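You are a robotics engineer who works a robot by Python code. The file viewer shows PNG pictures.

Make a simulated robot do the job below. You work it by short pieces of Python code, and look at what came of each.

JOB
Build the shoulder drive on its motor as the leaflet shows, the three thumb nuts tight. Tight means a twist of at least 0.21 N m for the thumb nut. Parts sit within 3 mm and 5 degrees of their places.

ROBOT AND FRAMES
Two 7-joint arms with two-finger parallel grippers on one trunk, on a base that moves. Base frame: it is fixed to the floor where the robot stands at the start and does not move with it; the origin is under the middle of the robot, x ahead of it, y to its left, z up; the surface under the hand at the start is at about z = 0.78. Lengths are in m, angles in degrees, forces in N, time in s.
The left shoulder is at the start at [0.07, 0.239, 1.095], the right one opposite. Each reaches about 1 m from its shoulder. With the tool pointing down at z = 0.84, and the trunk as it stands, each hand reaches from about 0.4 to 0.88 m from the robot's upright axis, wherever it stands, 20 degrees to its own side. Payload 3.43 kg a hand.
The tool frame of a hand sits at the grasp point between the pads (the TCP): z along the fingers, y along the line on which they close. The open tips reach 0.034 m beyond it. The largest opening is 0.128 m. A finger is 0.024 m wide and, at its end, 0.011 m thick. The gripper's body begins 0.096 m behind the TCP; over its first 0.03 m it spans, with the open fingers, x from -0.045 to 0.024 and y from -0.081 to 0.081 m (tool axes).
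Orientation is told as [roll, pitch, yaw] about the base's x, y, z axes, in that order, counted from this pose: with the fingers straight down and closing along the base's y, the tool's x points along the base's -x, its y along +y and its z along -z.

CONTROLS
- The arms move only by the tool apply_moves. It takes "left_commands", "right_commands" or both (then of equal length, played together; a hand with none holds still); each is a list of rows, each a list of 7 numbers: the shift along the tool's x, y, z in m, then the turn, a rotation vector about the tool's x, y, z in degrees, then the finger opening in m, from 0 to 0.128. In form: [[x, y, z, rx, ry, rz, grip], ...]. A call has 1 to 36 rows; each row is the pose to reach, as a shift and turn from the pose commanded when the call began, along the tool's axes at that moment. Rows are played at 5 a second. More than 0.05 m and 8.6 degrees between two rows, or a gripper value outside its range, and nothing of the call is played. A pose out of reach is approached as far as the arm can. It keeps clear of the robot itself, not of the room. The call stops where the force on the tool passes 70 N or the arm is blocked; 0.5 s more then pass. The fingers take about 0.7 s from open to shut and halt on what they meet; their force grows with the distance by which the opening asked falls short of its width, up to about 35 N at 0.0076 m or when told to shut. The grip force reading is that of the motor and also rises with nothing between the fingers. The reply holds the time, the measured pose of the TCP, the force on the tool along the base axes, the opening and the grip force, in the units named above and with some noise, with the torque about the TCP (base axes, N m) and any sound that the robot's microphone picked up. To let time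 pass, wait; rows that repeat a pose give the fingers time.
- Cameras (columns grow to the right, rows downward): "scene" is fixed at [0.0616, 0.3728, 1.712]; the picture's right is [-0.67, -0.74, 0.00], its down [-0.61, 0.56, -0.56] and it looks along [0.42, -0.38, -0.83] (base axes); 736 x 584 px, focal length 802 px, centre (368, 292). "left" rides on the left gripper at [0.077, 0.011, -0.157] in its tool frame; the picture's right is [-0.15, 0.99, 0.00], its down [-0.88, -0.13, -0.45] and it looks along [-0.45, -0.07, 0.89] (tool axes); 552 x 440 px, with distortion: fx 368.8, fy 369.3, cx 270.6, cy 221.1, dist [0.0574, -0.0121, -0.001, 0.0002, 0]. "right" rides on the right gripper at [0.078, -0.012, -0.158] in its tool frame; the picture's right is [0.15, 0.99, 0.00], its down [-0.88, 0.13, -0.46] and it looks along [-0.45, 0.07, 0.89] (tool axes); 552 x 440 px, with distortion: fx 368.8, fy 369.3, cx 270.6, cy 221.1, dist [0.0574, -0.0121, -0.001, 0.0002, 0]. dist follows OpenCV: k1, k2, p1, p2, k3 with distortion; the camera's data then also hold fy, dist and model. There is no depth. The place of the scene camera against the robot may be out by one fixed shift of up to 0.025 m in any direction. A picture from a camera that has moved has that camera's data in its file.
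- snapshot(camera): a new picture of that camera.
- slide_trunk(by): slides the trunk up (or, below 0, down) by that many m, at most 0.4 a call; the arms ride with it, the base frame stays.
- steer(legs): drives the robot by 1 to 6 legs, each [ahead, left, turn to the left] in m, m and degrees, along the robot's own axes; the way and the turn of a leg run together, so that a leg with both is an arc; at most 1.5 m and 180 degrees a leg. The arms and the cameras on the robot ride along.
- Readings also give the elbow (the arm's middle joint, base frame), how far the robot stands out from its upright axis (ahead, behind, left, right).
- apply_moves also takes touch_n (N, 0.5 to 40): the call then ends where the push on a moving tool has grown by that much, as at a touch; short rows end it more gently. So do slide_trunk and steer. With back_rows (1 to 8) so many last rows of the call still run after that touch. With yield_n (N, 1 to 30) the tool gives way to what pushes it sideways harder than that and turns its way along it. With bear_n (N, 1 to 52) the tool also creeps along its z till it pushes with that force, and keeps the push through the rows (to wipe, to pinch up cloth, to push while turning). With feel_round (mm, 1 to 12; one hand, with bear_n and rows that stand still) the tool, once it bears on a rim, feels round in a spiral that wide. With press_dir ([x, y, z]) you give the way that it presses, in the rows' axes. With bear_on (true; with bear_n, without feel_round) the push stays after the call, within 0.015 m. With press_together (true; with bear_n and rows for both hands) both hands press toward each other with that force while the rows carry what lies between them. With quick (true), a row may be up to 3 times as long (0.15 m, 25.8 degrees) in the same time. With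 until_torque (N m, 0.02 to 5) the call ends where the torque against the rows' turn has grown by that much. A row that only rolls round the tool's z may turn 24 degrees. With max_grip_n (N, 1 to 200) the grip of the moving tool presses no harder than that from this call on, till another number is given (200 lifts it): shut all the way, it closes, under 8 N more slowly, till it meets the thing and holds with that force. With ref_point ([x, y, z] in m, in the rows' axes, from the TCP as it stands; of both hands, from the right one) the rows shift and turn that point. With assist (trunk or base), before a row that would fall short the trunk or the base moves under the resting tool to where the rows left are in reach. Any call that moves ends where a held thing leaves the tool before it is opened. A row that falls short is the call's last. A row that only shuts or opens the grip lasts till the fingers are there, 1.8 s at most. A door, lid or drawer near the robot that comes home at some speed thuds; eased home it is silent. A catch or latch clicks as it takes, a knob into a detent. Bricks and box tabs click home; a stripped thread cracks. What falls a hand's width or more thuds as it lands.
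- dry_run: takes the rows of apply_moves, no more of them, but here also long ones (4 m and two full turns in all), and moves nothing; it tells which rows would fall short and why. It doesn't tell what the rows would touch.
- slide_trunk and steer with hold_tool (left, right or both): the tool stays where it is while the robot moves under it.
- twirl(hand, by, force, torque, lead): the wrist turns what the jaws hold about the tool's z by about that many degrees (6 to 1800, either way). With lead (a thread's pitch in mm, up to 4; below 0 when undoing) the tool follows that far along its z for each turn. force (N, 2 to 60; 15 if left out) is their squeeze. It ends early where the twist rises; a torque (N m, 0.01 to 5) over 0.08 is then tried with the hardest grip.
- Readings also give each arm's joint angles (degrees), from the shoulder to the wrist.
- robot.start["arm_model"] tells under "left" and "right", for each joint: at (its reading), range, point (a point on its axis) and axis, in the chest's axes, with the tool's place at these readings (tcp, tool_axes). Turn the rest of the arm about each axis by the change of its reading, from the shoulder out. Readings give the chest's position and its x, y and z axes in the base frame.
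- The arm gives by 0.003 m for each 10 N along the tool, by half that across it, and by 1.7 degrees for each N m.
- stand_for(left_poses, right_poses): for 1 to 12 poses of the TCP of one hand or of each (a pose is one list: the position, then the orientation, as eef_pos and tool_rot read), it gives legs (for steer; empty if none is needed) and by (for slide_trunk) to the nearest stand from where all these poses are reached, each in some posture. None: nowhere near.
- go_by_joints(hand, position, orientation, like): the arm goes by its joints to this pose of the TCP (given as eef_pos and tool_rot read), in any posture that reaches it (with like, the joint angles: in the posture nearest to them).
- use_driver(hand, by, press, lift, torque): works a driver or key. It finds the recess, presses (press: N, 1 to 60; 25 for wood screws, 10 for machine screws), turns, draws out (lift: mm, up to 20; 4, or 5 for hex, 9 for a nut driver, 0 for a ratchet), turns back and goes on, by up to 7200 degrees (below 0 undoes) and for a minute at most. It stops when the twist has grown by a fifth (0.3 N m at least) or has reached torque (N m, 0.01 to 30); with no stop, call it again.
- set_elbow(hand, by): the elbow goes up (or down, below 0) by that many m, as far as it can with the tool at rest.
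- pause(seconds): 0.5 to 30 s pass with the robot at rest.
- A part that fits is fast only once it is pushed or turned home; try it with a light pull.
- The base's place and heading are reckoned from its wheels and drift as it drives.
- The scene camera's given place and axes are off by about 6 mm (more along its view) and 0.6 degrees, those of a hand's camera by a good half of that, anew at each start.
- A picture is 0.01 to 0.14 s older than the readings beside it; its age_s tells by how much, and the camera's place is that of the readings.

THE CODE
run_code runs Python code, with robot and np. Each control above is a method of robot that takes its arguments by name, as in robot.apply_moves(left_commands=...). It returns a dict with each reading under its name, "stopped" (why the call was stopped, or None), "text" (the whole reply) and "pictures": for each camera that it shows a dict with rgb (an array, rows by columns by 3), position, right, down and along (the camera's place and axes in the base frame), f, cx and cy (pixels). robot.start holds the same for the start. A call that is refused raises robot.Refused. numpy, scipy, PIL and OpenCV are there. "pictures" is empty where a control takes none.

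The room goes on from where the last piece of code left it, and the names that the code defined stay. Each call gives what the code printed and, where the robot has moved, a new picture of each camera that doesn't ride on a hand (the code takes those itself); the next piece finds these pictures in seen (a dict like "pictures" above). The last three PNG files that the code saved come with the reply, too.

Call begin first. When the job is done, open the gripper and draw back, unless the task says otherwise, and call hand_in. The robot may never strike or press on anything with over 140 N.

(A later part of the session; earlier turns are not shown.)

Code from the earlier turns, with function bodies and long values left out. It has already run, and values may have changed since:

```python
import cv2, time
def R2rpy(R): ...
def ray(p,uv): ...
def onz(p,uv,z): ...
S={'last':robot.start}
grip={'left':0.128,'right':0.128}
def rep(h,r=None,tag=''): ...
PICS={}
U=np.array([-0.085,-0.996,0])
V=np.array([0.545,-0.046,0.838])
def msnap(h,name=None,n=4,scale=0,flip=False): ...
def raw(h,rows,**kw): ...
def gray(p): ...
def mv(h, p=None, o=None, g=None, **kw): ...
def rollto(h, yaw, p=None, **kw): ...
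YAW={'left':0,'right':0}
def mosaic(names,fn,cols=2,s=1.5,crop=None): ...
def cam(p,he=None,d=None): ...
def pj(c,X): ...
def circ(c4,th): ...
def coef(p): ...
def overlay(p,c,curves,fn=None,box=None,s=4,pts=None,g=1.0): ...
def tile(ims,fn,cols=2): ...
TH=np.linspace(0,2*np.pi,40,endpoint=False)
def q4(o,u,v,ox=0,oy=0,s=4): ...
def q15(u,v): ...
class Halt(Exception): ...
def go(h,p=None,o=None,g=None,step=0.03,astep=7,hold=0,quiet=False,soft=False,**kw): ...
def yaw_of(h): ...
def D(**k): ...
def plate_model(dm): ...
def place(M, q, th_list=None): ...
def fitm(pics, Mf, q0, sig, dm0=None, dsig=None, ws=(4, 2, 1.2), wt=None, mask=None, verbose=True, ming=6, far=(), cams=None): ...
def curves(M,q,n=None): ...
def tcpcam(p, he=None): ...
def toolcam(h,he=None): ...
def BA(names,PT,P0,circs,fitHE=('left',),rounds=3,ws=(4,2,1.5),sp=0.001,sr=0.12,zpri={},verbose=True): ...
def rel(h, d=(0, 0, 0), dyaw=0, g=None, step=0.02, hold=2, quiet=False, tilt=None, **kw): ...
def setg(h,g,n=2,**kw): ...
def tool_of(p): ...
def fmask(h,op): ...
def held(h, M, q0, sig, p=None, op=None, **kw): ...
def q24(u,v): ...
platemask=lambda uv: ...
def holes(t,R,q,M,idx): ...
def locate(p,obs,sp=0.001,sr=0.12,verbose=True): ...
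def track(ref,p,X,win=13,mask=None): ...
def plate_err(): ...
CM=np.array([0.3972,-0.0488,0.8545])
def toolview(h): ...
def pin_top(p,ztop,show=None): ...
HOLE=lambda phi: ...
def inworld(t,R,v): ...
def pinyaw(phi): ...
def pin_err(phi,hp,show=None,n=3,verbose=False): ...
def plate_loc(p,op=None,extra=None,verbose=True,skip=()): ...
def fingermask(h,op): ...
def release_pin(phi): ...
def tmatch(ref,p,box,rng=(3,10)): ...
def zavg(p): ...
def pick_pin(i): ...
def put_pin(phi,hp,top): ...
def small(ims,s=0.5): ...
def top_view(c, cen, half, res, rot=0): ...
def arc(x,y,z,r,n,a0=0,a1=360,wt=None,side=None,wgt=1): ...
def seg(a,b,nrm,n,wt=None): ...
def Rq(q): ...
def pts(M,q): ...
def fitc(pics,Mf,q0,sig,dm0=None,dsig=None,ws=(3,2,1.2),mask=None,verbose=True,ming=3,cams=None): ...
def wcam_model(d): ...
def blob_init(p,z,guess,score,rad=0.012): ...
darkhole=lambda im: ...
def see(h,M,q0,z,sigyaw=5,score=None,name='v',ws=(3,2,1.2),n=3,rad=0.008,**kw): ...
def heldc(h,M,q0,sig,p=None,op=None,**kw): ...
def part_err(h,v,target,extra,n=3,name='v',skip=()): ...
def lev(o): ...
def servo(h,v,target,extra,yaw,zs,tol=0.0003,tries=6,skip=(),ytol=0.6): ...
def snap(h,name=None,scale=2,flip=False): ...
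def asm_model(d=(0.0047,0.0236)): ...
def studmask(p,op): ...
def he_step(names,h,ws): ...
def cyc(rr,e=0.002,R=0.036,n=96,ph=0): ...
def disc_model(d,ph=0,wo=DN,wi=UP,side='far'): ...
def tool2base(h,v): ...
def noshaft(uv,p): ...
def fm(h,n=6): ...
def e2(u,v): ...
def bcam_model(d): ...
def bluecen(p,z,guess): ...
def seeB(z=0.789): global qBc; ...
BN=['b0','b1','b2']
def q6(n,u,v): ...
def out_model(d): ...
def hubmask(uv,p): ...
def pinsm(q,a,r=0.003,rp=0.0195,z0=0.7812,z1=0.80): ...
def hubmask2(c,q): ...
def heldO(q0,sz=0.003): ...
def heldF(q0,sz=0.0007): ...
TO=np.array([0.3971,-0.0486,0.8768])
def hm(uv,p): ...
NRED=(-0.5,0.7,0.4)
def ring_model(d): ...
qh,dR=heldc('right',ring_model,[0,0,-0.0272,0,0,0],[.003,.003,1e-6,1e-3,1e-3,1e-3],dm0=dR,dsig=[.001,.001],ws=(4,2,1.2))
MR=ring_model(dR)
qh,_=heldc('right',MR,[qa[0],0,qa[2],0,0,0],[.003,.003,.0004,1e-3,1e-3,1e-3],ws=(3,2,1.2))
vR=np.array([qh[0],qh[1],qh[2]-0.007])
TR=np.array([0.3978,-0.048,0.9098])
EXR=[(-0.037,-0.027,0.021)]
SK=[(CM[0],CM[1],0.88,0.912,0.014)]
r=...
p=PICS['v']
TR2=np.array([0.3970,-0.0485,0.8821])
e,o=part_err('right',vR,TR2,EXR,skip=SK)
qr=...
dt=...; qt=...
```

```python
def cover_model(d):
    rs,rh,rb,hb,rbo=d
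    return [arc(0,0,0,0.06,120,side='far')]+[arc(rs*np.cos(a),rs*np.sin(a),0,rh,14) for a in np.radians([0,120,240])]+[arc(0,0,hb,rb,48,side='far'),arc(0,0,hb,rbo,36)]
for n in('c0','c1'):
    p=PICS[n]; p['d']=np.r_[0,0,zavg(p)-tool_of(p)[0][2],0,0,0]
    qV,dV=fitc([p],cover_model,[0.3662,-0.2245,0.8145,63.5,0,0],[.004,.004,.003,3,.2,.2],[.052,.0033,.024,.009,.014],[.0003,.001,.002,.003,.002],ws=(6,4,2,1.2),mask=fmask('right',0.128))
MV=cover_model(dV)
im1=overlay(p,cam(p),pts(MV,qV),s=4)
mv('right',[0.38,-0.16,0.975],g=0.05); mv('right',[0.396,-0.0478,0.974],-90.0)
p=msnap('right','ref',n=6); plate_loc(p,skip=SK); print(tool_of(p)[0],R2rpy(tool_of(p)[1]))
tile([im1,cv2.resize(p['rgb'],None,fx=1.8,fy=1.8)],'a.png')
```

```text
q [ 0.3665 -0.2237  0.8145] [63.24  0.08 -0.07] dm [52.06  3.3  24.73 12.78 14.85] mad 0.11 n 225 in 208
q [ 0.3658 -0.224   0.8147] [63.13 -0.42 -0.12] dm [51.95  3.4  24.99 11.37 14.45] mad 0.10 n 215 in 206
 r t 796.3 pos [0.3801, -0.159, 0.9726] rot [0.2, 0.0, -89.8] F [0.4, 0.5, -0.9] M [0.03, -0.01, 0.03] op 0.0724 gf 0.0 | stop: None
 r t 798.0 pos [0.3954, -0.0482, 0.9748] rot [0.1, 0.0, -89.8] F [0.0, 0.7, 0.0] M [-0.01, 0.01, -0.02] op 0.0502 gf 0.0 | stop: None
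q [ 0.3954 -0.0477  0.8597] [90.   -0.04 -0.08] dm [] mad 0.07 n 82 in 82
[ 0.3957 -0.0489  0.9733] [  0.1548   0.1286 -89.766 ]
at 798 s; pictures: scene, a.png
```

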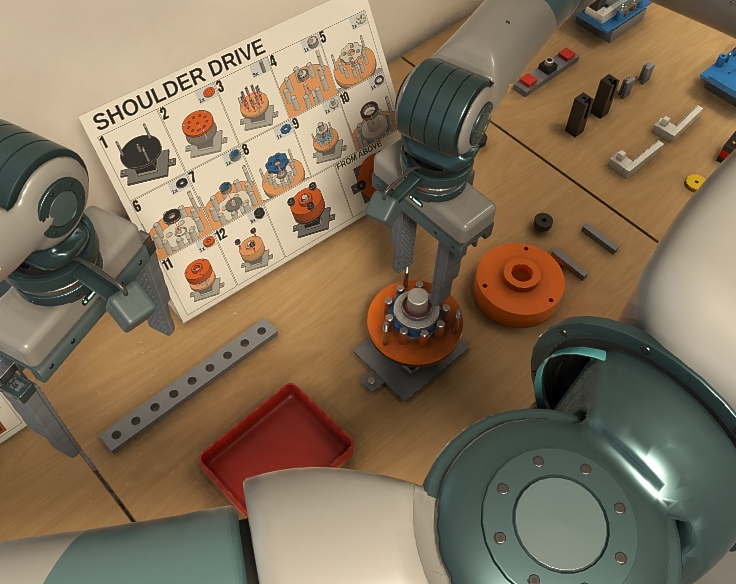

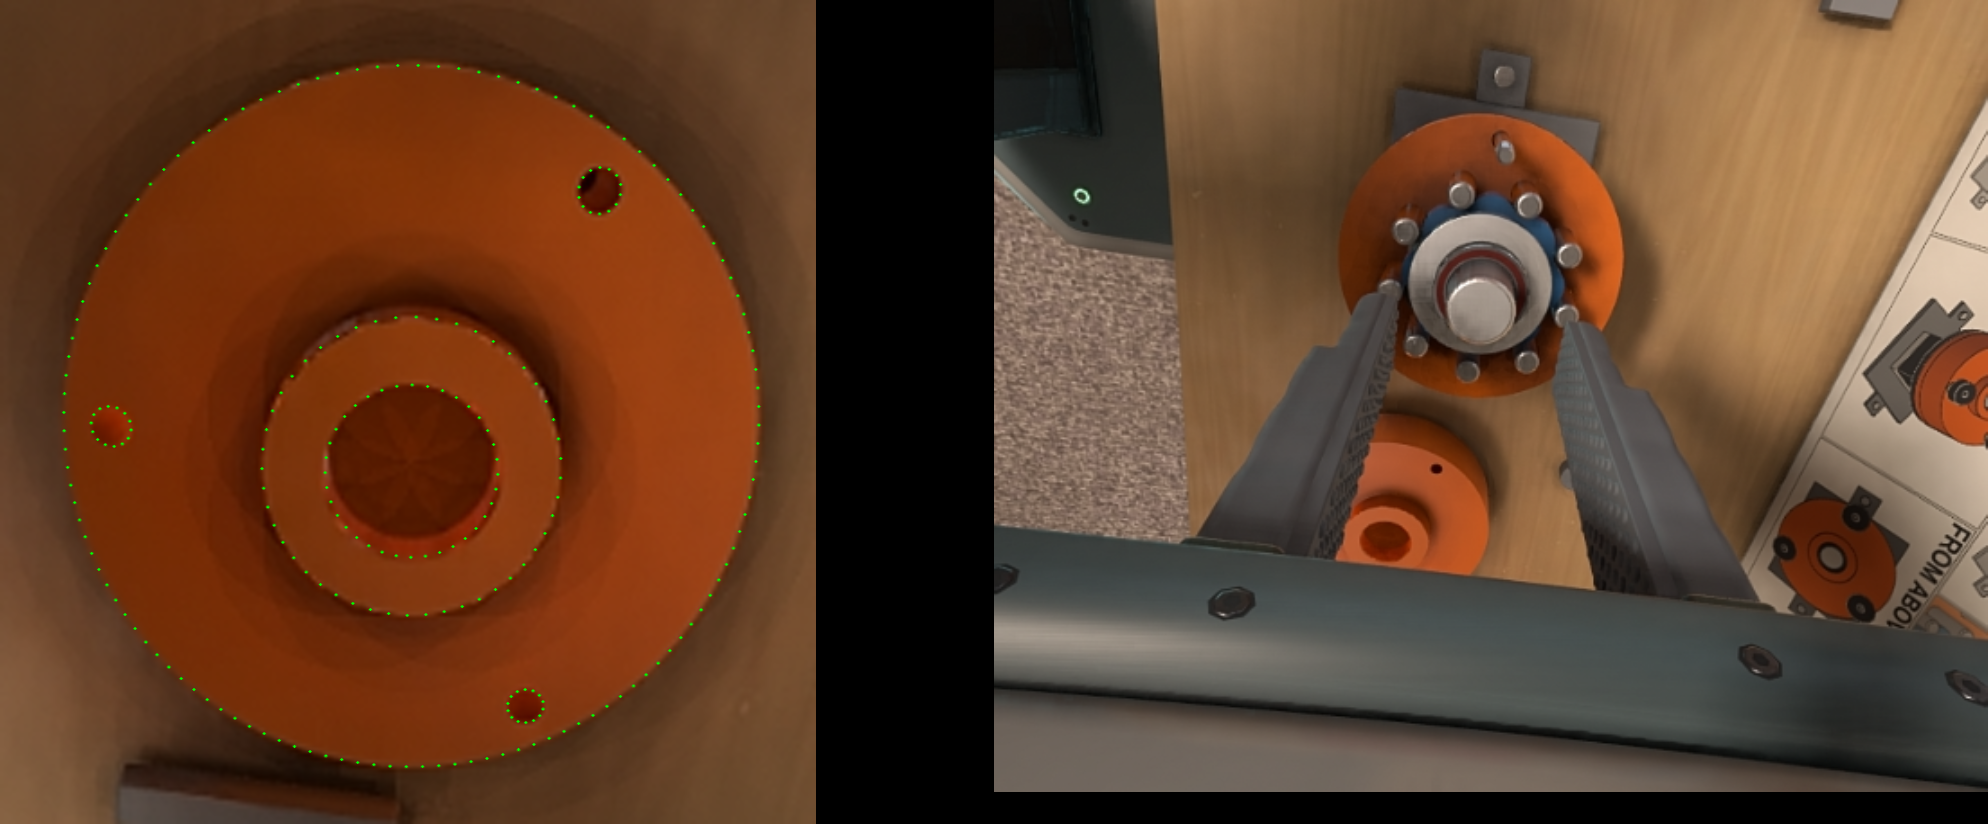

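```python
dV=np.array([0.052,0.00335,0.0249,0.012,0.0146]); MV=cover_model(dV)
mv('right',[0.385,-0.16,0.975]); rollto('right',3.2,[0.3662,-0.224,0.92],g=0.068)
for zt in (0.868,0.858):
    qV,t,R=see('right',MV,qV,0.8146,ws=(6,4,2,1.2)); d=qV[:3]-t; o=R2rpy(R); print(d*1000,o)
    rel('right',[d[0],d[1],zt-t[2]],dyaw=qV[3]-60-o[2],tilt=lev(o),step=0.01,quiet=True)
r=rel('right',[0,0,-0.015],step=0.001,hold=0,touch_n=3)
qh,_=heldc('right',MV,[0,0,-0.034,60,0,0],[.003,.003,.002,2,.3,.3],ws=(4,2,1.2))
d=tool2base('right',[qh[0],qh[1],0])
if np.hypot(*qh[:2])>0.0008: rel('right',[d[0]*.8,d[1]*.8,0.0004]); qh,_=heldc('right',MV,qh,[.003,.003,.002,2,.3,.3],ws=(4,2,1.2))
setg('right',0.0,n=3,max_grip_n=200)
rel('right',[0,0,0.03],step=0.004)
qh,_=heldc('right',MV,qh,[.003,.003,.002,2,2,2],ws=(4,2,1.2)); fm('right',2)
overlay(heldc.p,heldc.c,pts(MV,qh),'a.png',box=(130,50,420,310),s=3.5)
```

```text
r t 799.5 pos [0.3838, -0.1589, 0.9755] rot [0.1, 0.0, -89.8] F [-0.1, 0.3, -0.3] M [-0.04, 0.01, -0.03] op 0.0502 gf 0.1 | stop: None
 r t 802.3 pos [0.3661, -0.2245, 0.9182] rot [-0.1, 0.0, 3.1] F [0.8, -0.3, 0.2] M [0.01, -0.01, -0.03] op 0.0686 gf 0.0 | stop: None
q [ 0.3641 -0.2229  0.8146] [63.19 -0.42 -0.12] dm [] mad 0.15 n 161 in 145
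[  -0.7558   -0.9738 -104.0803] [-0.163   0.0297  3.1822]
q [ 0.3664 -0.225   0.8146] [62.97 -0.42 -0.12] dm [] mad 0.45 n 128 in 65
[ -0.0354  -0.5016 -56.3843] [ 0.2166 -0.2841  3.0284]
 r t 808.0 pos [0.3667, -0.2252, 0.8489] rot [-0.1, 0.1, 3.1] F [1.6, -0.6, 0.1] M [0.0, 0.0, 0.0] op 0.0686 gf 0.1 | stop: stopped in row 11 (right hand): the force on the tool changed by as much as was asked; the commanded pose now lies on the row's line, as far along as the tool got
q [-0.0004  0.0007 -0.0336] [59.95  0.17 -0.48] dm [] mad 0.12 n 136 in 120
 r t 808.9 pos [0.3647, -0.2242, 0.8482] rot [-0.1, 0.1, 3.1] F [-0.1, -0.7, -0.6] M [0.01, -0.01, 0.01] op 0.0686 gf 0.1 | stop: None
q [ 0.0002 -0.0004 -0.0338] [59.82  0.22 -0.51] dm [] mad 0.09 n 139 in 119
 r t 809.8 pos [0.3648, -0.224, 0.8482] rot [-0.1, 0.1, 3.1] F [0.5, 0.2, 3.0] M [0.06, -0.01, 0.01] op 0.049 gf 35.3 | stop: None
 r t 811.9 pos [0.3665, -0.2256, 0.8775] rot [-0.1, 0.2, 3.1] F [0.0, 0.8, -1.4] M [-0.03, 0.0, -0.06] op 0.049 gf 35.1 | stop: None
q [-0.0002  0.0002 -0.034 ] [60.17  0.32 -0.69] dm [] mad 0.19 n 127 in 109
F [-0.19 -0.14 -1.3 ] M [-0.01  0.    0.  ]
at 813 s; pictures: scene, a.png
```

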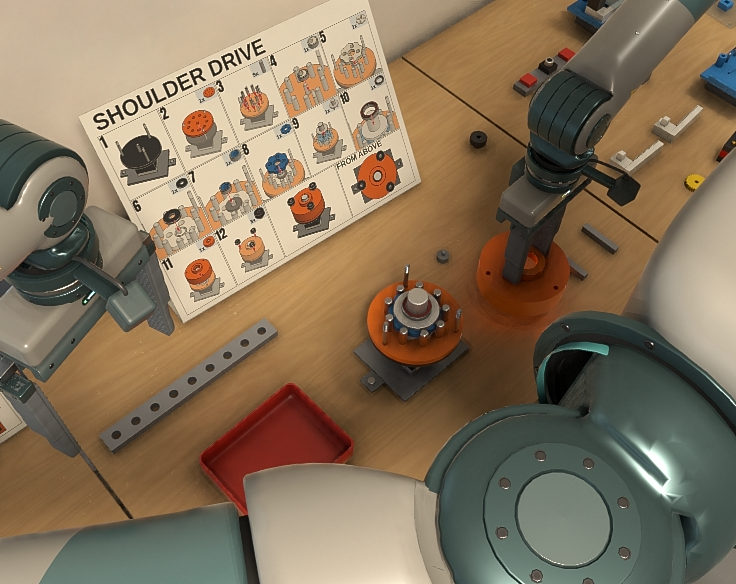

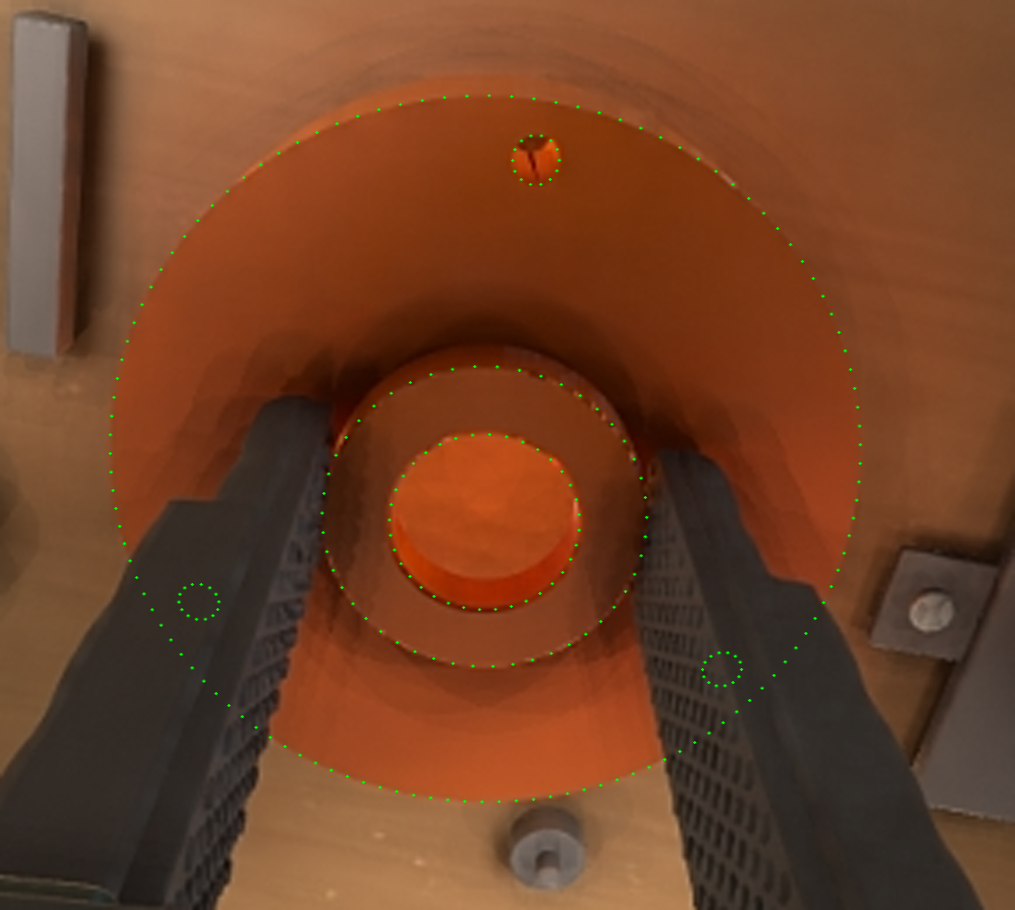

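```python
qh,_=heldc('right',MV[:4],qh*[1,1,1,1,0,0],[.003,.003,.001,1,1e-3,1e-3],ws=(2,1.2))
ref=PICS['ref']; cr=cam(ref); g=gray(ref)
m=fingermask('right',0.05)*255; m[:,:110]=0; m[:4]=0; m[:,548:]=0
cv2.fillConvexPoly(m,cv2.convexHull(pj(toolview('right'),np.vstack([circ([0,0,z,0.066],TH) for z in(-0.034,-0.068)])).astype(np.float32)).round().astype(np.int32),0)
m[215:,150:360]=0; m=cv2.erode(m,np.ones((9,9),np.uint8))
f=cv2.goodFeaturesToTrack(g,70,0.01,9,mask=m,blockSize=5).reshape(-1,2)
Nl=np.cross(U,V); Ol=np.array([0.6025,-0.2623,0.781]); Xs=[];keep=[]
for uv in f:
    X=onz(cr,uv,0.786); d=ray(cr,uv)[0]; s=((Ol-cr['position'])@Nl)/(d@Nl); Xl=cr['position']+s*d
    if Xl[2]>0.781: Xs.append(Xl); keep.append(uv)
    elif g[int(uv[1])-3:int(uv[1])+4,int(uv[0])-3:int(uv[0])+4].std()>6: Xs.append(X); keep.append(uv)
LMC=np.array(Xs); print(len(LMC))
mv('right',[0.367,-0.22,0.99],step=0.015); rollto('right',-90.1,[0.396,-0.0478,0.992],step=0.015)
vV=np.array([qh[0],qh[1],-0.0675]); TV_=np.array([0.3970,-0.0485,0.9025])
def cover_err(n=3):
    p=msnap('right','v',n=n); track(ref,p,LMC,win=15,mask=fmask('right',0.05)); t,R=tool_of(p); e=inworld(t,R,vV)-TV_; o=R2rpy(R)
    print('  err',np.round(e*1000,2),np.round(o,2),'F',S['last']['right_wrist_force']); return e,o
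e,o=cover_err(); rel('right',[-e[0],-e[1],0.006-e[2]],dyaw=-90.1-o[2],tilt=lev(o),step=0.005,quiet=True)
e,o=cover_err()
overlay(PICS['v'],cam(PICS['v']),[LMC],'a.png',box=(0,0,552,360),s=2.5)
```

```text
q [-0.0001  0.0002 -0.0335] [60.32  0.   -0.  ] dm [] mad 0.15 n 76 in 71
40
 r t 815.1 pos [0.3653, -0.2199, 0.9916] rot [-0.1, 0.2, 3.1] F [-0.6, -1.2, -1.4] M [0.01, 0.0, 0.01] op 0.049 gf 34.8 | stop: None
 r t 818.3 pos [0.399, -0.0483, 0.9915] rot [0.1, 0.2, -90.2] F [-0.2, -0.4, -0.6] M [-0.02, -0.01, -0.01] op 0.049 gf 35.0 | stop: None
locate d [ 1.  -0.4 -1.4] [ 0.1  -0.04  0.08] mad 0.11 max 0.8 40
  err [ 2.63  0.8  20.54] [  0.03   0.19 -90.09] F [-0.2, -0.4, -0.6]
locate d [ 0.8 -0.5 -1.3] [0.03 0.04 0.05] mad 0.05 max 2.77 40
  err [-0.58 -0.64  5.8 ] [  0.15   0.18 -90.06] F [-0.3, -1.2, -1.3]
at 820 s; pictures: scene, a.png
```

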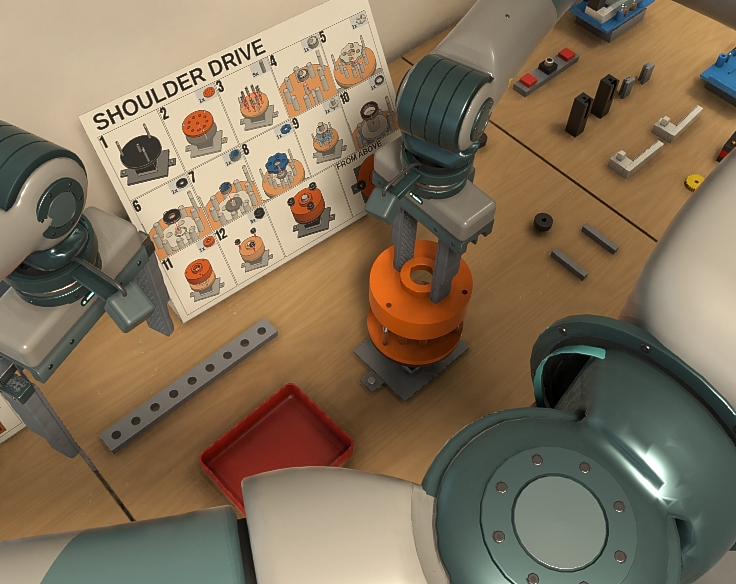

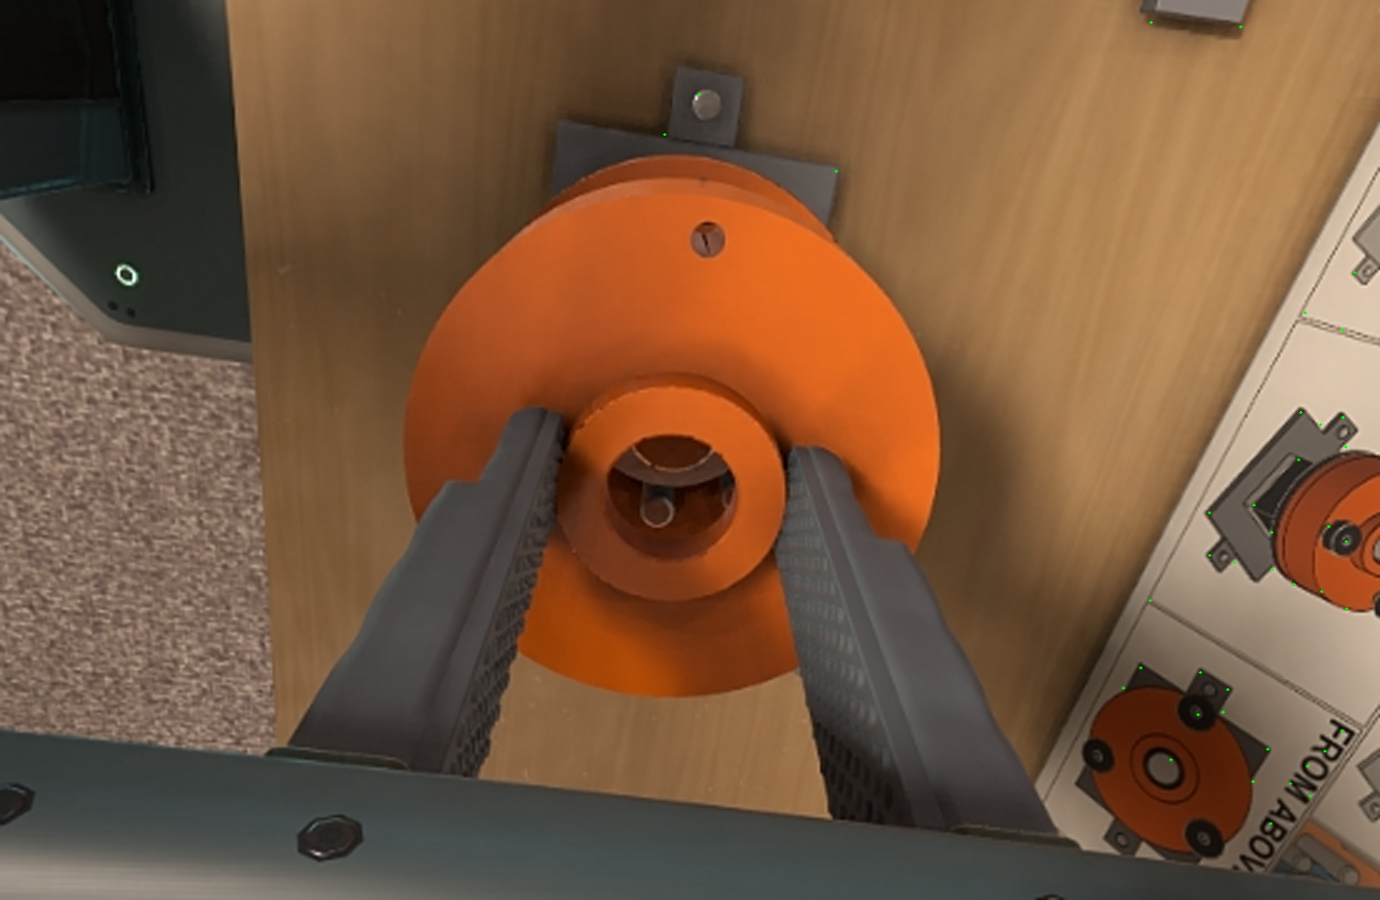

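```python
for k in range(7):
    dy=-90.15-o[2]
    if np.hypot(e[0],e[1])<0.0003 and abs(e[2]-0.0018)<0.001 and abs(dy)<0.25: break
    gn=1 if k==0 else 0.7
    rel('right',[-e[0]*gn,-e[1]*gn,0.0018-e[2]],dyaw=dy if abs(dy)>0.2 else 0,quiet=True); e,o=cover_err()
r=rel('right',[0,0,-0.010],step=0.001,hold=1,touch_n=4)
e,o=cover_err()
qh2,_=heldc('right',MV[:4],qh,[.003,.003,.001,1,2,2],ws=(2,1.2),p=PICS['v'])
overlay(PICS['v'],cam(PICS['v']),[LMC],'a.png',box=(130,30,420,310),s=3.5)
```

```text
locate d [ 1.9 -0.8 -1.3] [ 0.04 -0.05  0.13] mad 0.08 max 0.86 40
  err [-0.48  0.14  1.34] [  0.1    0.19 -90.05] F [-0.6, -0.3, -2.0]
locate d [ 1.1 -0.1 -2. ] [0.1  0.   0.12] mad 0.05 max 1.66 40
  err [0.86 1.04 2.54] [  0.04   0.19 -90.05] F [-0.1, 0.0, -1.5]
locate d [ 1.2 -0.1 -2.1] [0.09 0.   0.11] mad 0.03 max 0.38 40
  err [0.69 0.6  2.33] [  0.04   0.19 -90.06] F [0.3, 0.8, -2.6]
locate d [ 1.5 -1.6 -1.8] [ 0.17 -0.01  0.1 ] mad 0.05 max 0.45 40
  err [-0.57  0.15  1.38] [ -0.24  -0.09 -90.15] F [-0.5, -0.3, -0.9]
locate d [ 2.4 -0.9 -2.7] [ 0.05 -0.01  0.16] mad 0.04 max 1.58 40
  err [-0.91 -0.45  1.94] [ -0.27  -0.18 -90.09] F [-0.5, 0.3, -2.7]
locate d [ 1.5 -1.1 -2.1] [0.02 0.03 0.08] mad 0.05 max 0.68 40
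  err [-0.08 -0.09  1.48] [ -0.25  -0.19 -90.1 ] F [0.6, 0.8, -1.7]
 r t 827.1 pos [0.3964, -0.0486, 0.9625] rot [-0.2, -0.1, -90.0] F [0.3, 2.2, -1.6] M [0.17, -0.07, 0.02] op 0.049 gf 35.0 | stop: None
locate d [ 0.5 -1.3 -2.2] [0.19 0.09 0.07] mad 0.11 max 4.17 38
  err [ 0.34 -0.56 -7.96] [ -0.23   0.01 -90.06] F [0.3, 2.2, -1.6]
q [-0.0002  0.0002 -0.0338] [60.12  0.23 -0.13] dm [] mad 0.08 n 76 in 74
at 827 s; pictures: scene, a.png
```

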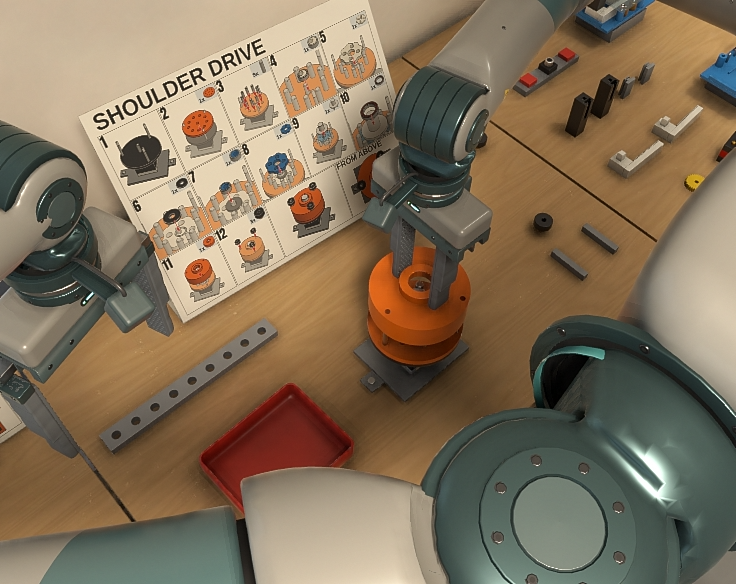

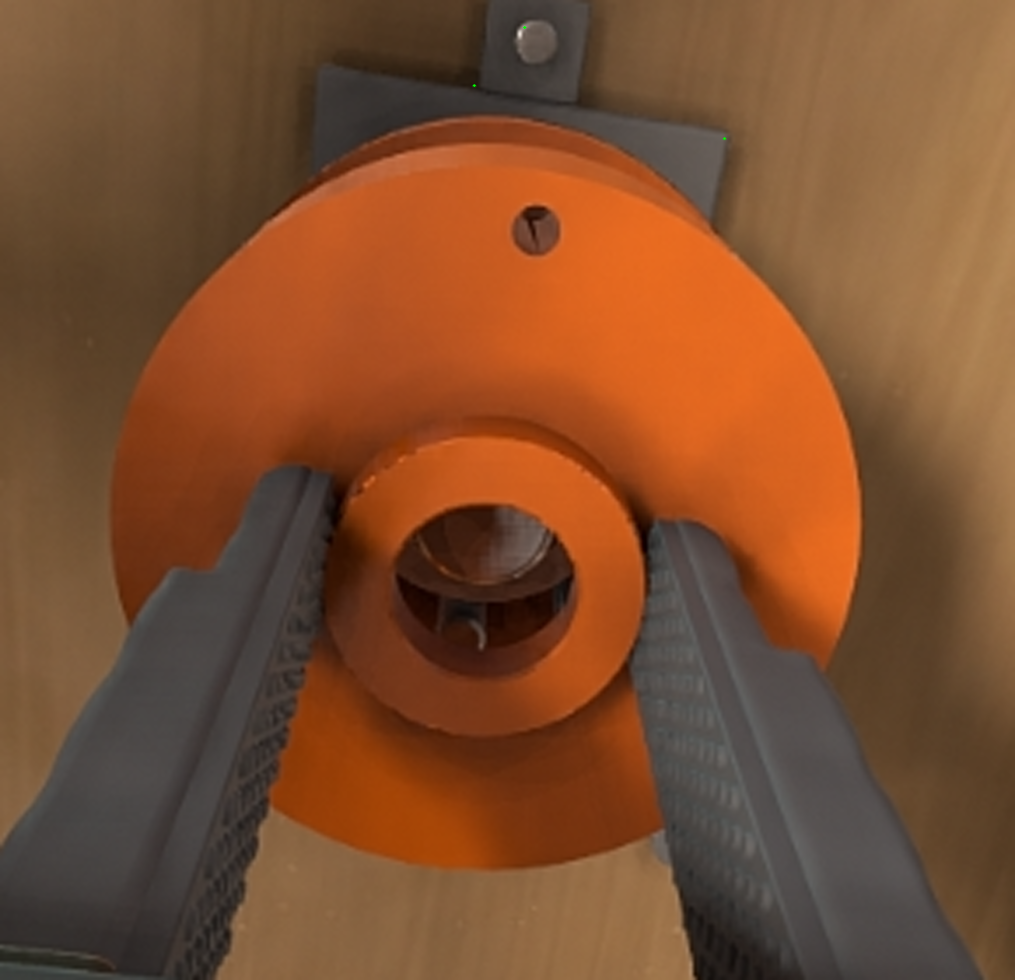

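```python
for k in range(6):
    F=np.array(S['last'].get('right_mean force',S['last']['right_wrist_force'])); lat=np.clip(F[:2]*0.00015,-0.0006,0.0006)*(np.abs(F[:2])>1)
    dz=max(-0.011,-0.048-e[2])
    r=rel('right',[lat[0],lat[1],dz],step=0.001,hold=2,touch_n=7)
    e,o=cover_err()
    if r['stopped']: break
overlay(PICS['v'],cam(PICS['v']),[LMC],'a.png',box=(130,30,420,310),s=3.5)
```

```text
r t 829.5 pos [0.396, -0.0476, 0.9591] rot [-0.1, -0.2, -90.0] F [-0.6, 0.0, 0.0] M [0.08, 0.01, 0.0] op 0.049 gf 34.8 | stop: stopped in row 9 (right hand): the force on the tool changed by as much as was asked; the commanded pose now lies on the row's line, as far along as the tool got
locate d [ 1.7 -0.8 -2. ] [ 0.06 -0.01  0.06] mad 0.09 max 3.83 38
  err [  0.84  -0.92 -12.7 ] [ -0.17  -0.08 -90.06] F [-0.6, 0.0, 0.0]
at 829 s; pictures: scene, a.png
```

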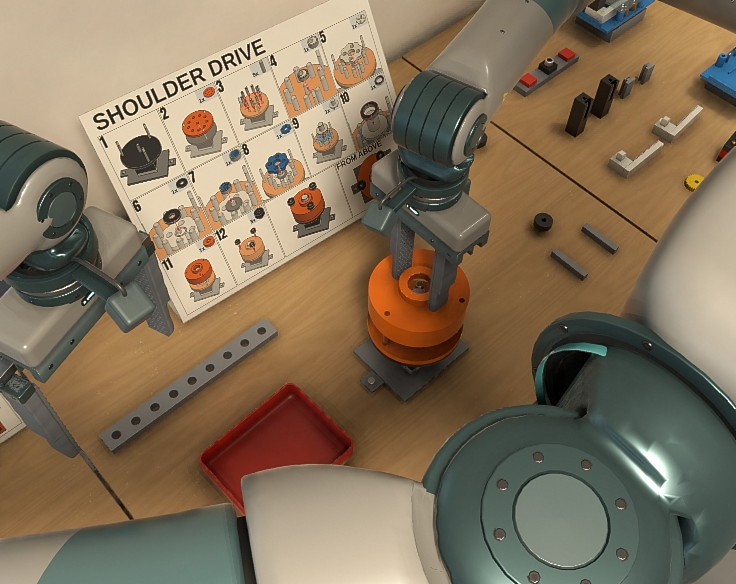

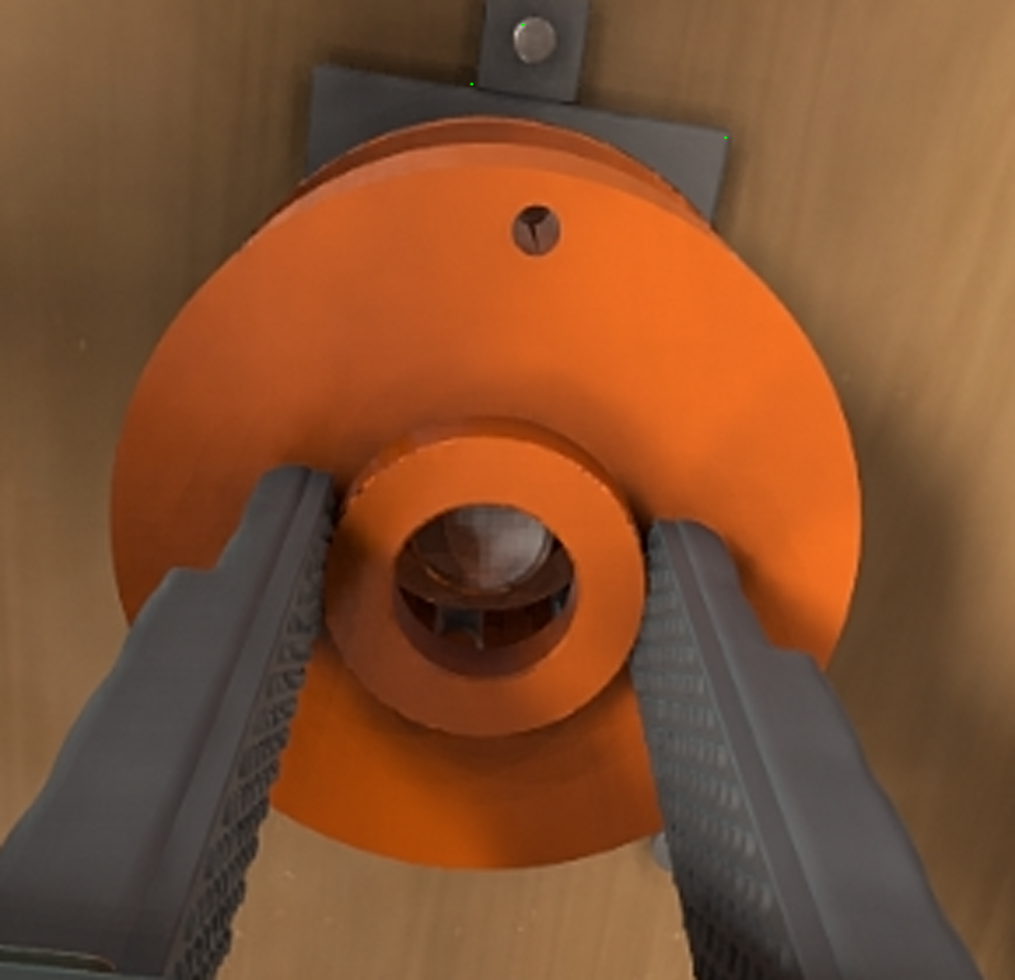

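```python
def cover_center(zt,tol=0.00025,n=7):
    e,o=cover_err()
    for k in range(n):
        dy=-90.1-o[2]
        if np.hypot(e[0],e[1])<tol and abs(e[2]-zt)<0.0008 and abs(dy)<0.25: break
        rel('right',[-e[0]*0.7,-e[1]*0.7,zt-e[2]],dyaw=dy if abs(dy)>0.2 else 0,quiet=True); e,o=cover_err()
    return e,o
e,o=cover_center(-0.0115)
r=rel('right',[0,0,-0.008],step=0.001,hold=2,touch_n=7)
e,o=cover_err()
```

```text
locate d [ 1.7 -0.8 -2. ] [ 0.06 -0.01  0.06] mad 0.09 max 3.78 38
  err [  0.83  -0.92 -12.67] [ -0.17  -0.09 -90.06] F [-0.6, 0.0, 0.0]
locate d [ 1.9 -2.  -2. ] [ 0.1  -0.04  0.08] mad 0.11 max 5.83 38
  err [ -0.08  -0.68 -12.15] [  0.01  -0.2  -90.03] F [0.8, 0.5, -2.2]
locate d [ 1.4 -1.4 -1.8] [ 0.12 -0.03  0.09] mad 0.11 max 3.63 38
  err [  0.24  -0.62 -12.13] [ -0.09  -0.29 -90.12] F [0.5, -0.1, -1.4]
locate d [ 2.1 -0.9 -2.8] [0.13 0.05 0.16] mad 0.13 max 4.91 38
  err [  0.06   0.24 -11.05] [ -0.1   -0.25 -90.12] F [-0.5, 0.2, -1.9]
 r t 833.8 pos [0.395, -0.0486, 0.9524] rot [0.2, -0.5, -90.2] F [-0.1, -0.9, -1.6] M [-0.05, -0.06, 0.03] op 0.049 gf 34.9 | stop: None
locate d [ 2.2 -0.4 -2.1] [ 0.14 -0.02  0.1 ] mad 0.15 max 4.99 35
  err [  0.12   0.09 -18.99] [  0.1   -0.38 -90.11] F [-0.1, -0.9, -1.6]
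at 834 s; pictures: scene
```

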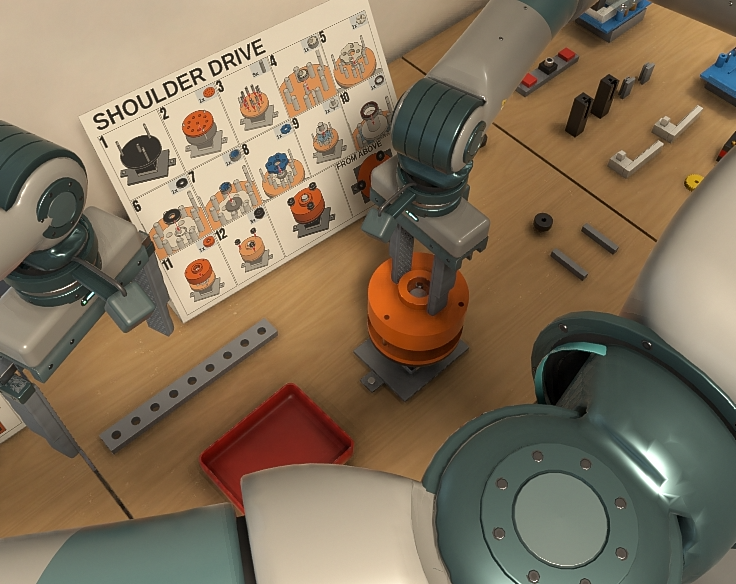

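```python
for k in range(6):
    F=np.array(S['last'].get('right_mean force',S['last']['right_wrist_force'])); lat=np.clip(F[:2]*0.00015,-0.0006,0.0006)*(np.abs(F[:2])>1)-0.5*e[:2]*(abs(e[:2])>0.0004)
    dz=max(-0.008,-0.049-e[2])
    r=rel('right',[lat[0],lat[1],dz],step=0.001,hold=2,touch_n=7)
    e,o=cover_err()
    if r['stopped']: break
overlay(PICS['v'],cam(PICS['v']),[LMC],'a.png',box=(130,30,420,310),s=3.5)
```

```text
r t 836.2 pos [0.3961, -0.0474, 0.9458] rot [0.1, -0.4, -90.2] F [1.2, -0.7, -1.3] M [-0.06, -0.04, 0.02] op 0.049 gf 35.0 | stop: None
locate d [ 1.5 -0.6 -0.9] [0.16 0.02 0.06] mad 0.16 max 1.97 30
  err [  0.39   0.09 -26.87] [ -0.06  -0.27 -90.01] F [1.2, -0.7, -1.3]
 r t 838.6 pos [0.3955, -0.0465, 0.9362] rot [0.1, -0.4, -90.2] F [1.0, -1.5, -0.1] M [-0.07, -0.02, 0.07] op 0.049 gf 34.8 | stop: None
locate d [ 2.3 -1.  -1.7] [0.17 0.02 0.11] mad 0.24 max 2.97 26
  err [  0.28   0.13 -35.68] [  0.    -0.37 -90.05] F [1.0, -1.5, -0.1]
 r t 841.1 pos [0.398, -0.0479, 0.9308] rot [-0.1, -0.4, -90.1] F [0.7, -1.0, 0.6] M [0.0, 0.05, -0.02] op 0.049 gf 34.6 | stop: stopped in row 10 (right hand): the force on the tool changed by as much as was asked; the commanded pose now lies on the row's line, as far along as the tool got
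locate d [ 1.5 -1.9 -1.7] [ 0.04  0.05 -0.03] mad 0.25 max 3.37 23
  err [  0.53   0.11 -40.74] [ -0.08  -0.25 -90.08] F [0.7, -1.0, 0.6]
at 841 s; pictures: scene, a.png
```

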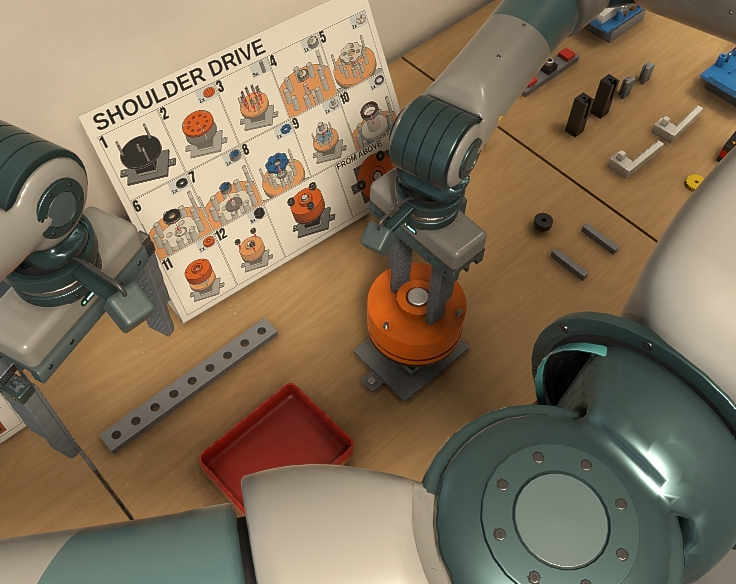

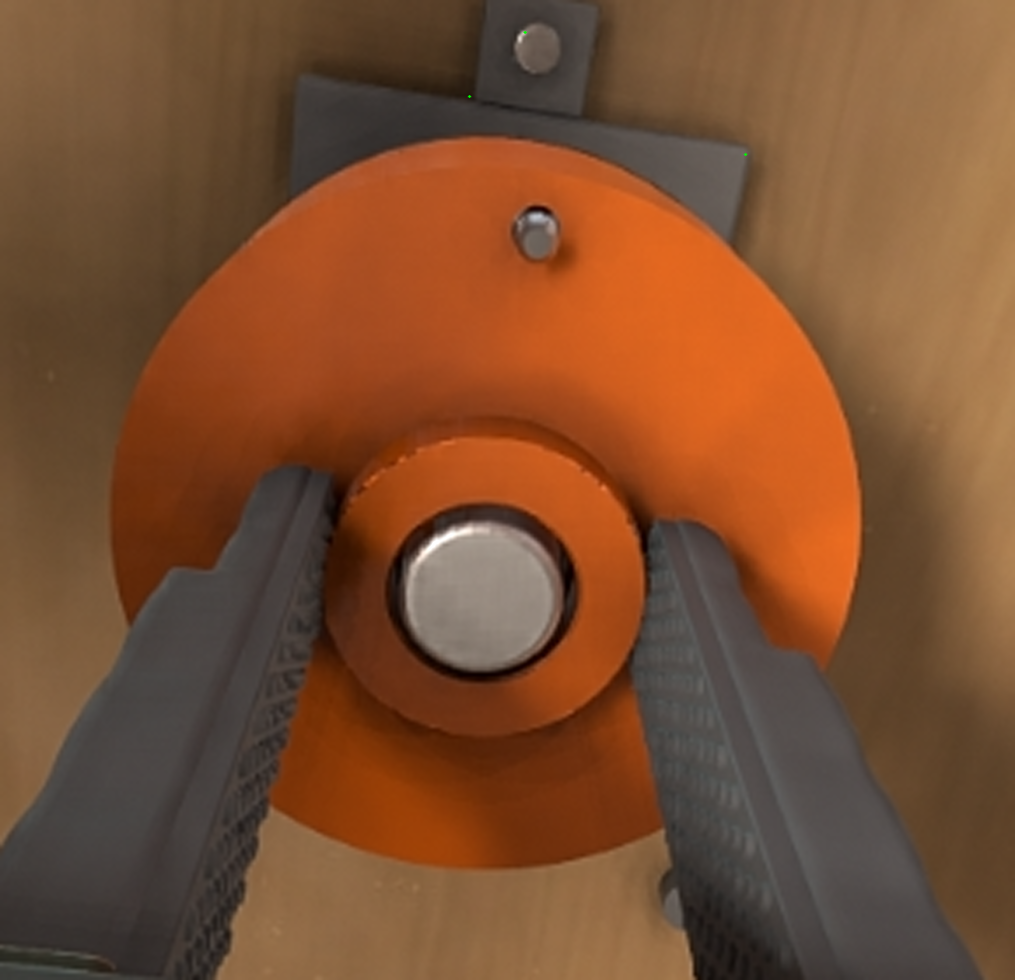

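```python
def hub_off(zt=None):
    p=PICS['v']; z=0.9095-tool_of(p)[0][2] if zt is None else zt
    q,d=heldc('right',lambda d:[arc(0,0,0,d[0],60,wt=(0,-0.5,-0.85))],[0,0,z,0,0,0],[.002,.002,1e-6,1e-3,1e-3,1e-3],dm0=[0.012],dsig=[.0005],ws=(2,1.5,1.2),p=p,verbose=False)
    v=tool2base('right',[q[0]-vV[0],q[1]-vV[1],0]); print('   hub - cover',np.round(v[:2]*1000,2),np.round(d*1000,2),np.round(np.median(abs(fitc.b)),2)); return v
hub_off()
r=raw('right',[[0,0,0,0,0,0,0]]*8,bear_n=8); rep('right'); fm('right',3)
e,o=cover_err(); hub_off()
overlay(heldc.p,heldc.c,[circ([vV[0],vV[1],-0.022,0.0146],TH)],'a.png',box=(225,155,315,240),s=9)
```

```text
hub - cover [-0.24  0.5 ] [12.21] 0.25
 r t 843.1 pos [0.3962, -0.0479, 0.9265] rot [-0.1, -0.3, -90.2] F [-0.5, 0.3, 7.2] M [-0.12, 0.22, 0.08] op 0.049 gf 35.1 | stop: None
F [-0.58 -1.    7.01] M [ 0.027  0.053 -0.147]
locate d [ 2.4 -1.  -1.8] [0.14 0.02 0.13] mad 0.25 max 1.03 19
  err [  0.93   0.17 -45.35] [ -0.01  -0.2  -90.17] F [-0.7, -0.9, 6.9]
   hub - cover [-0.3   0.21] [12.14] 0.26
at 845 s; pictures: scene, a.png
```

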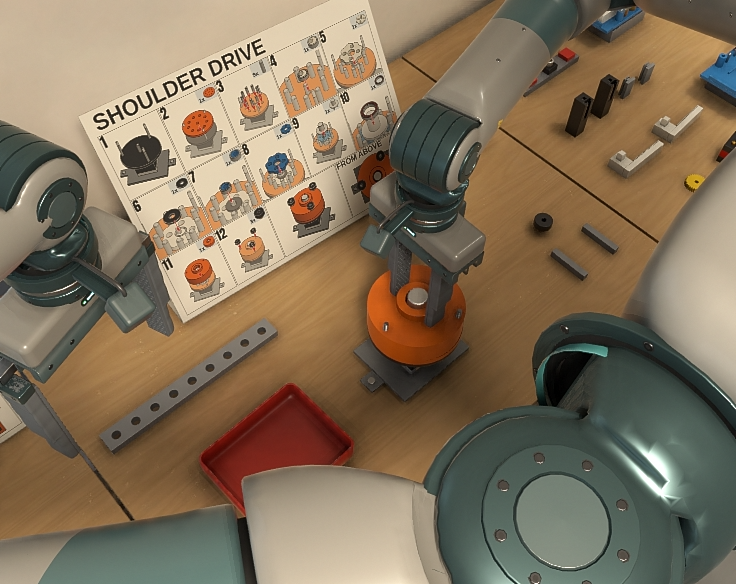

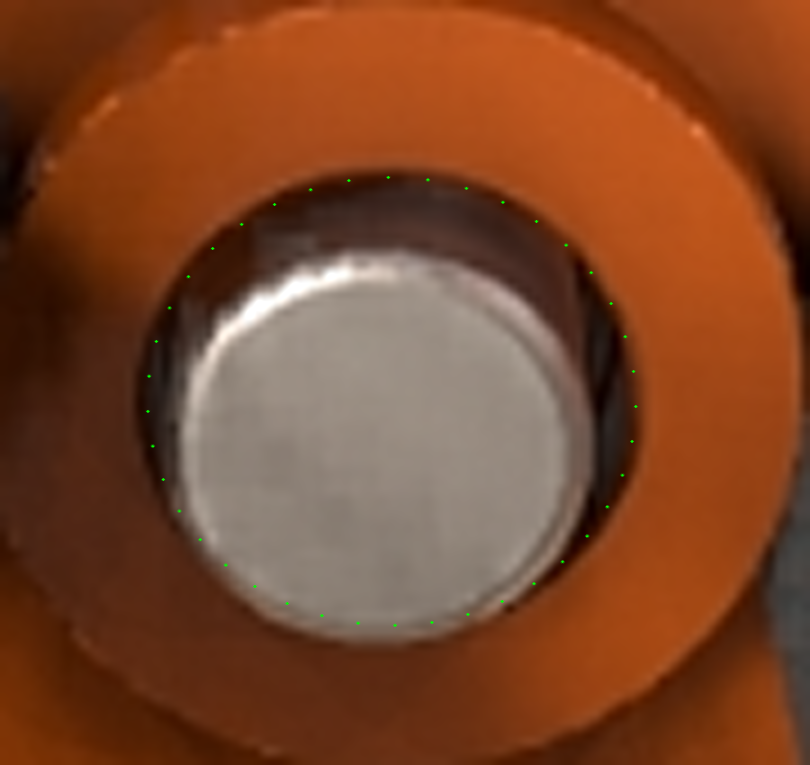

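```python
rep('right')
print(fm('right',3))
```

```text
 r t 844.7 pos [0.3963, -0.0477, 0.9263] rot [0.0, -0.3, -90.2] F [-0.7, -0.9, 6.9] M [-0.05, 0.06, -0.14] op 0.049 gf 34.8 | stop: None
F [-0.55 -0.62  6.87] M [-0.03   0.087  0.033]
(array([-0.55  , -0.62  ,  6.8733]), array([-0.03  ,  0.0867,  0.0333]))
at 846 s; pictures: scene
```

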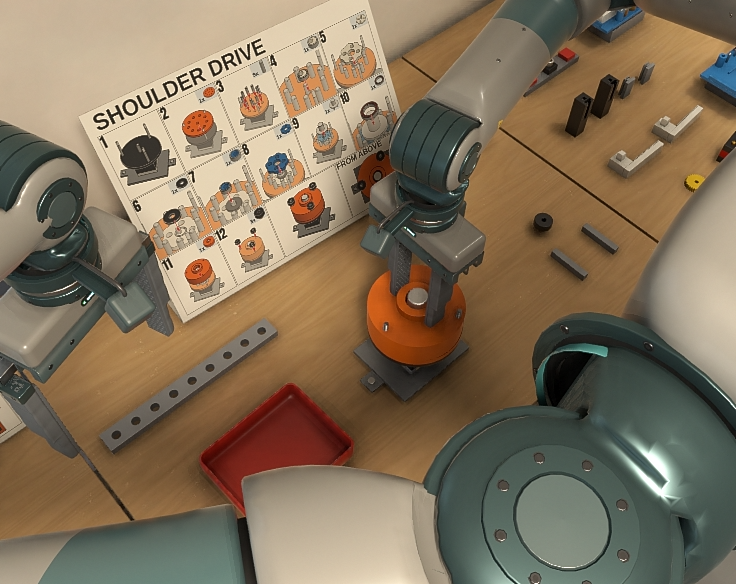

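```python
setg('right',0.062,n=4)
rep('right')
rel('right',(0,0,0.06),step=0.012)
p=msnap('right','cov_after',scale=2)
print(YAW, grip)
```

```text
r t 847.8 pos [0.3971, -0.0465, 0.9264] rot [-0.1, -0.4, -90.2] F [-0.3, 0.8, 0.1] M [-0.02, 0.03, 0.02] op 0.0624 gf 0.0 | stop: None
 r t 847.8 pos [0.3971, -0.0465, 0.9264] rot [-0.1, -0.4, -90.2] F [-0.3, 0.8, 0.1] M [-0.02, 0.03, 0.02] op 0.0624 gf 0.0 | stop: None
 r t 849.3 pos [0.3954, -0.0484, 0.9836] rot [-0.1, -0.4, -90.2] F [-0.5, 0.5, -0.4] M [-0.02, 0.01, -0.01] op 0.0624 gf 0.0 | stop: None
{'left': 20, 'right': np.float64(-90.19999999999999)} {'left': 0.128, 'right': 0.062}
at 849 s; pictures: scene, cov_after.png
```

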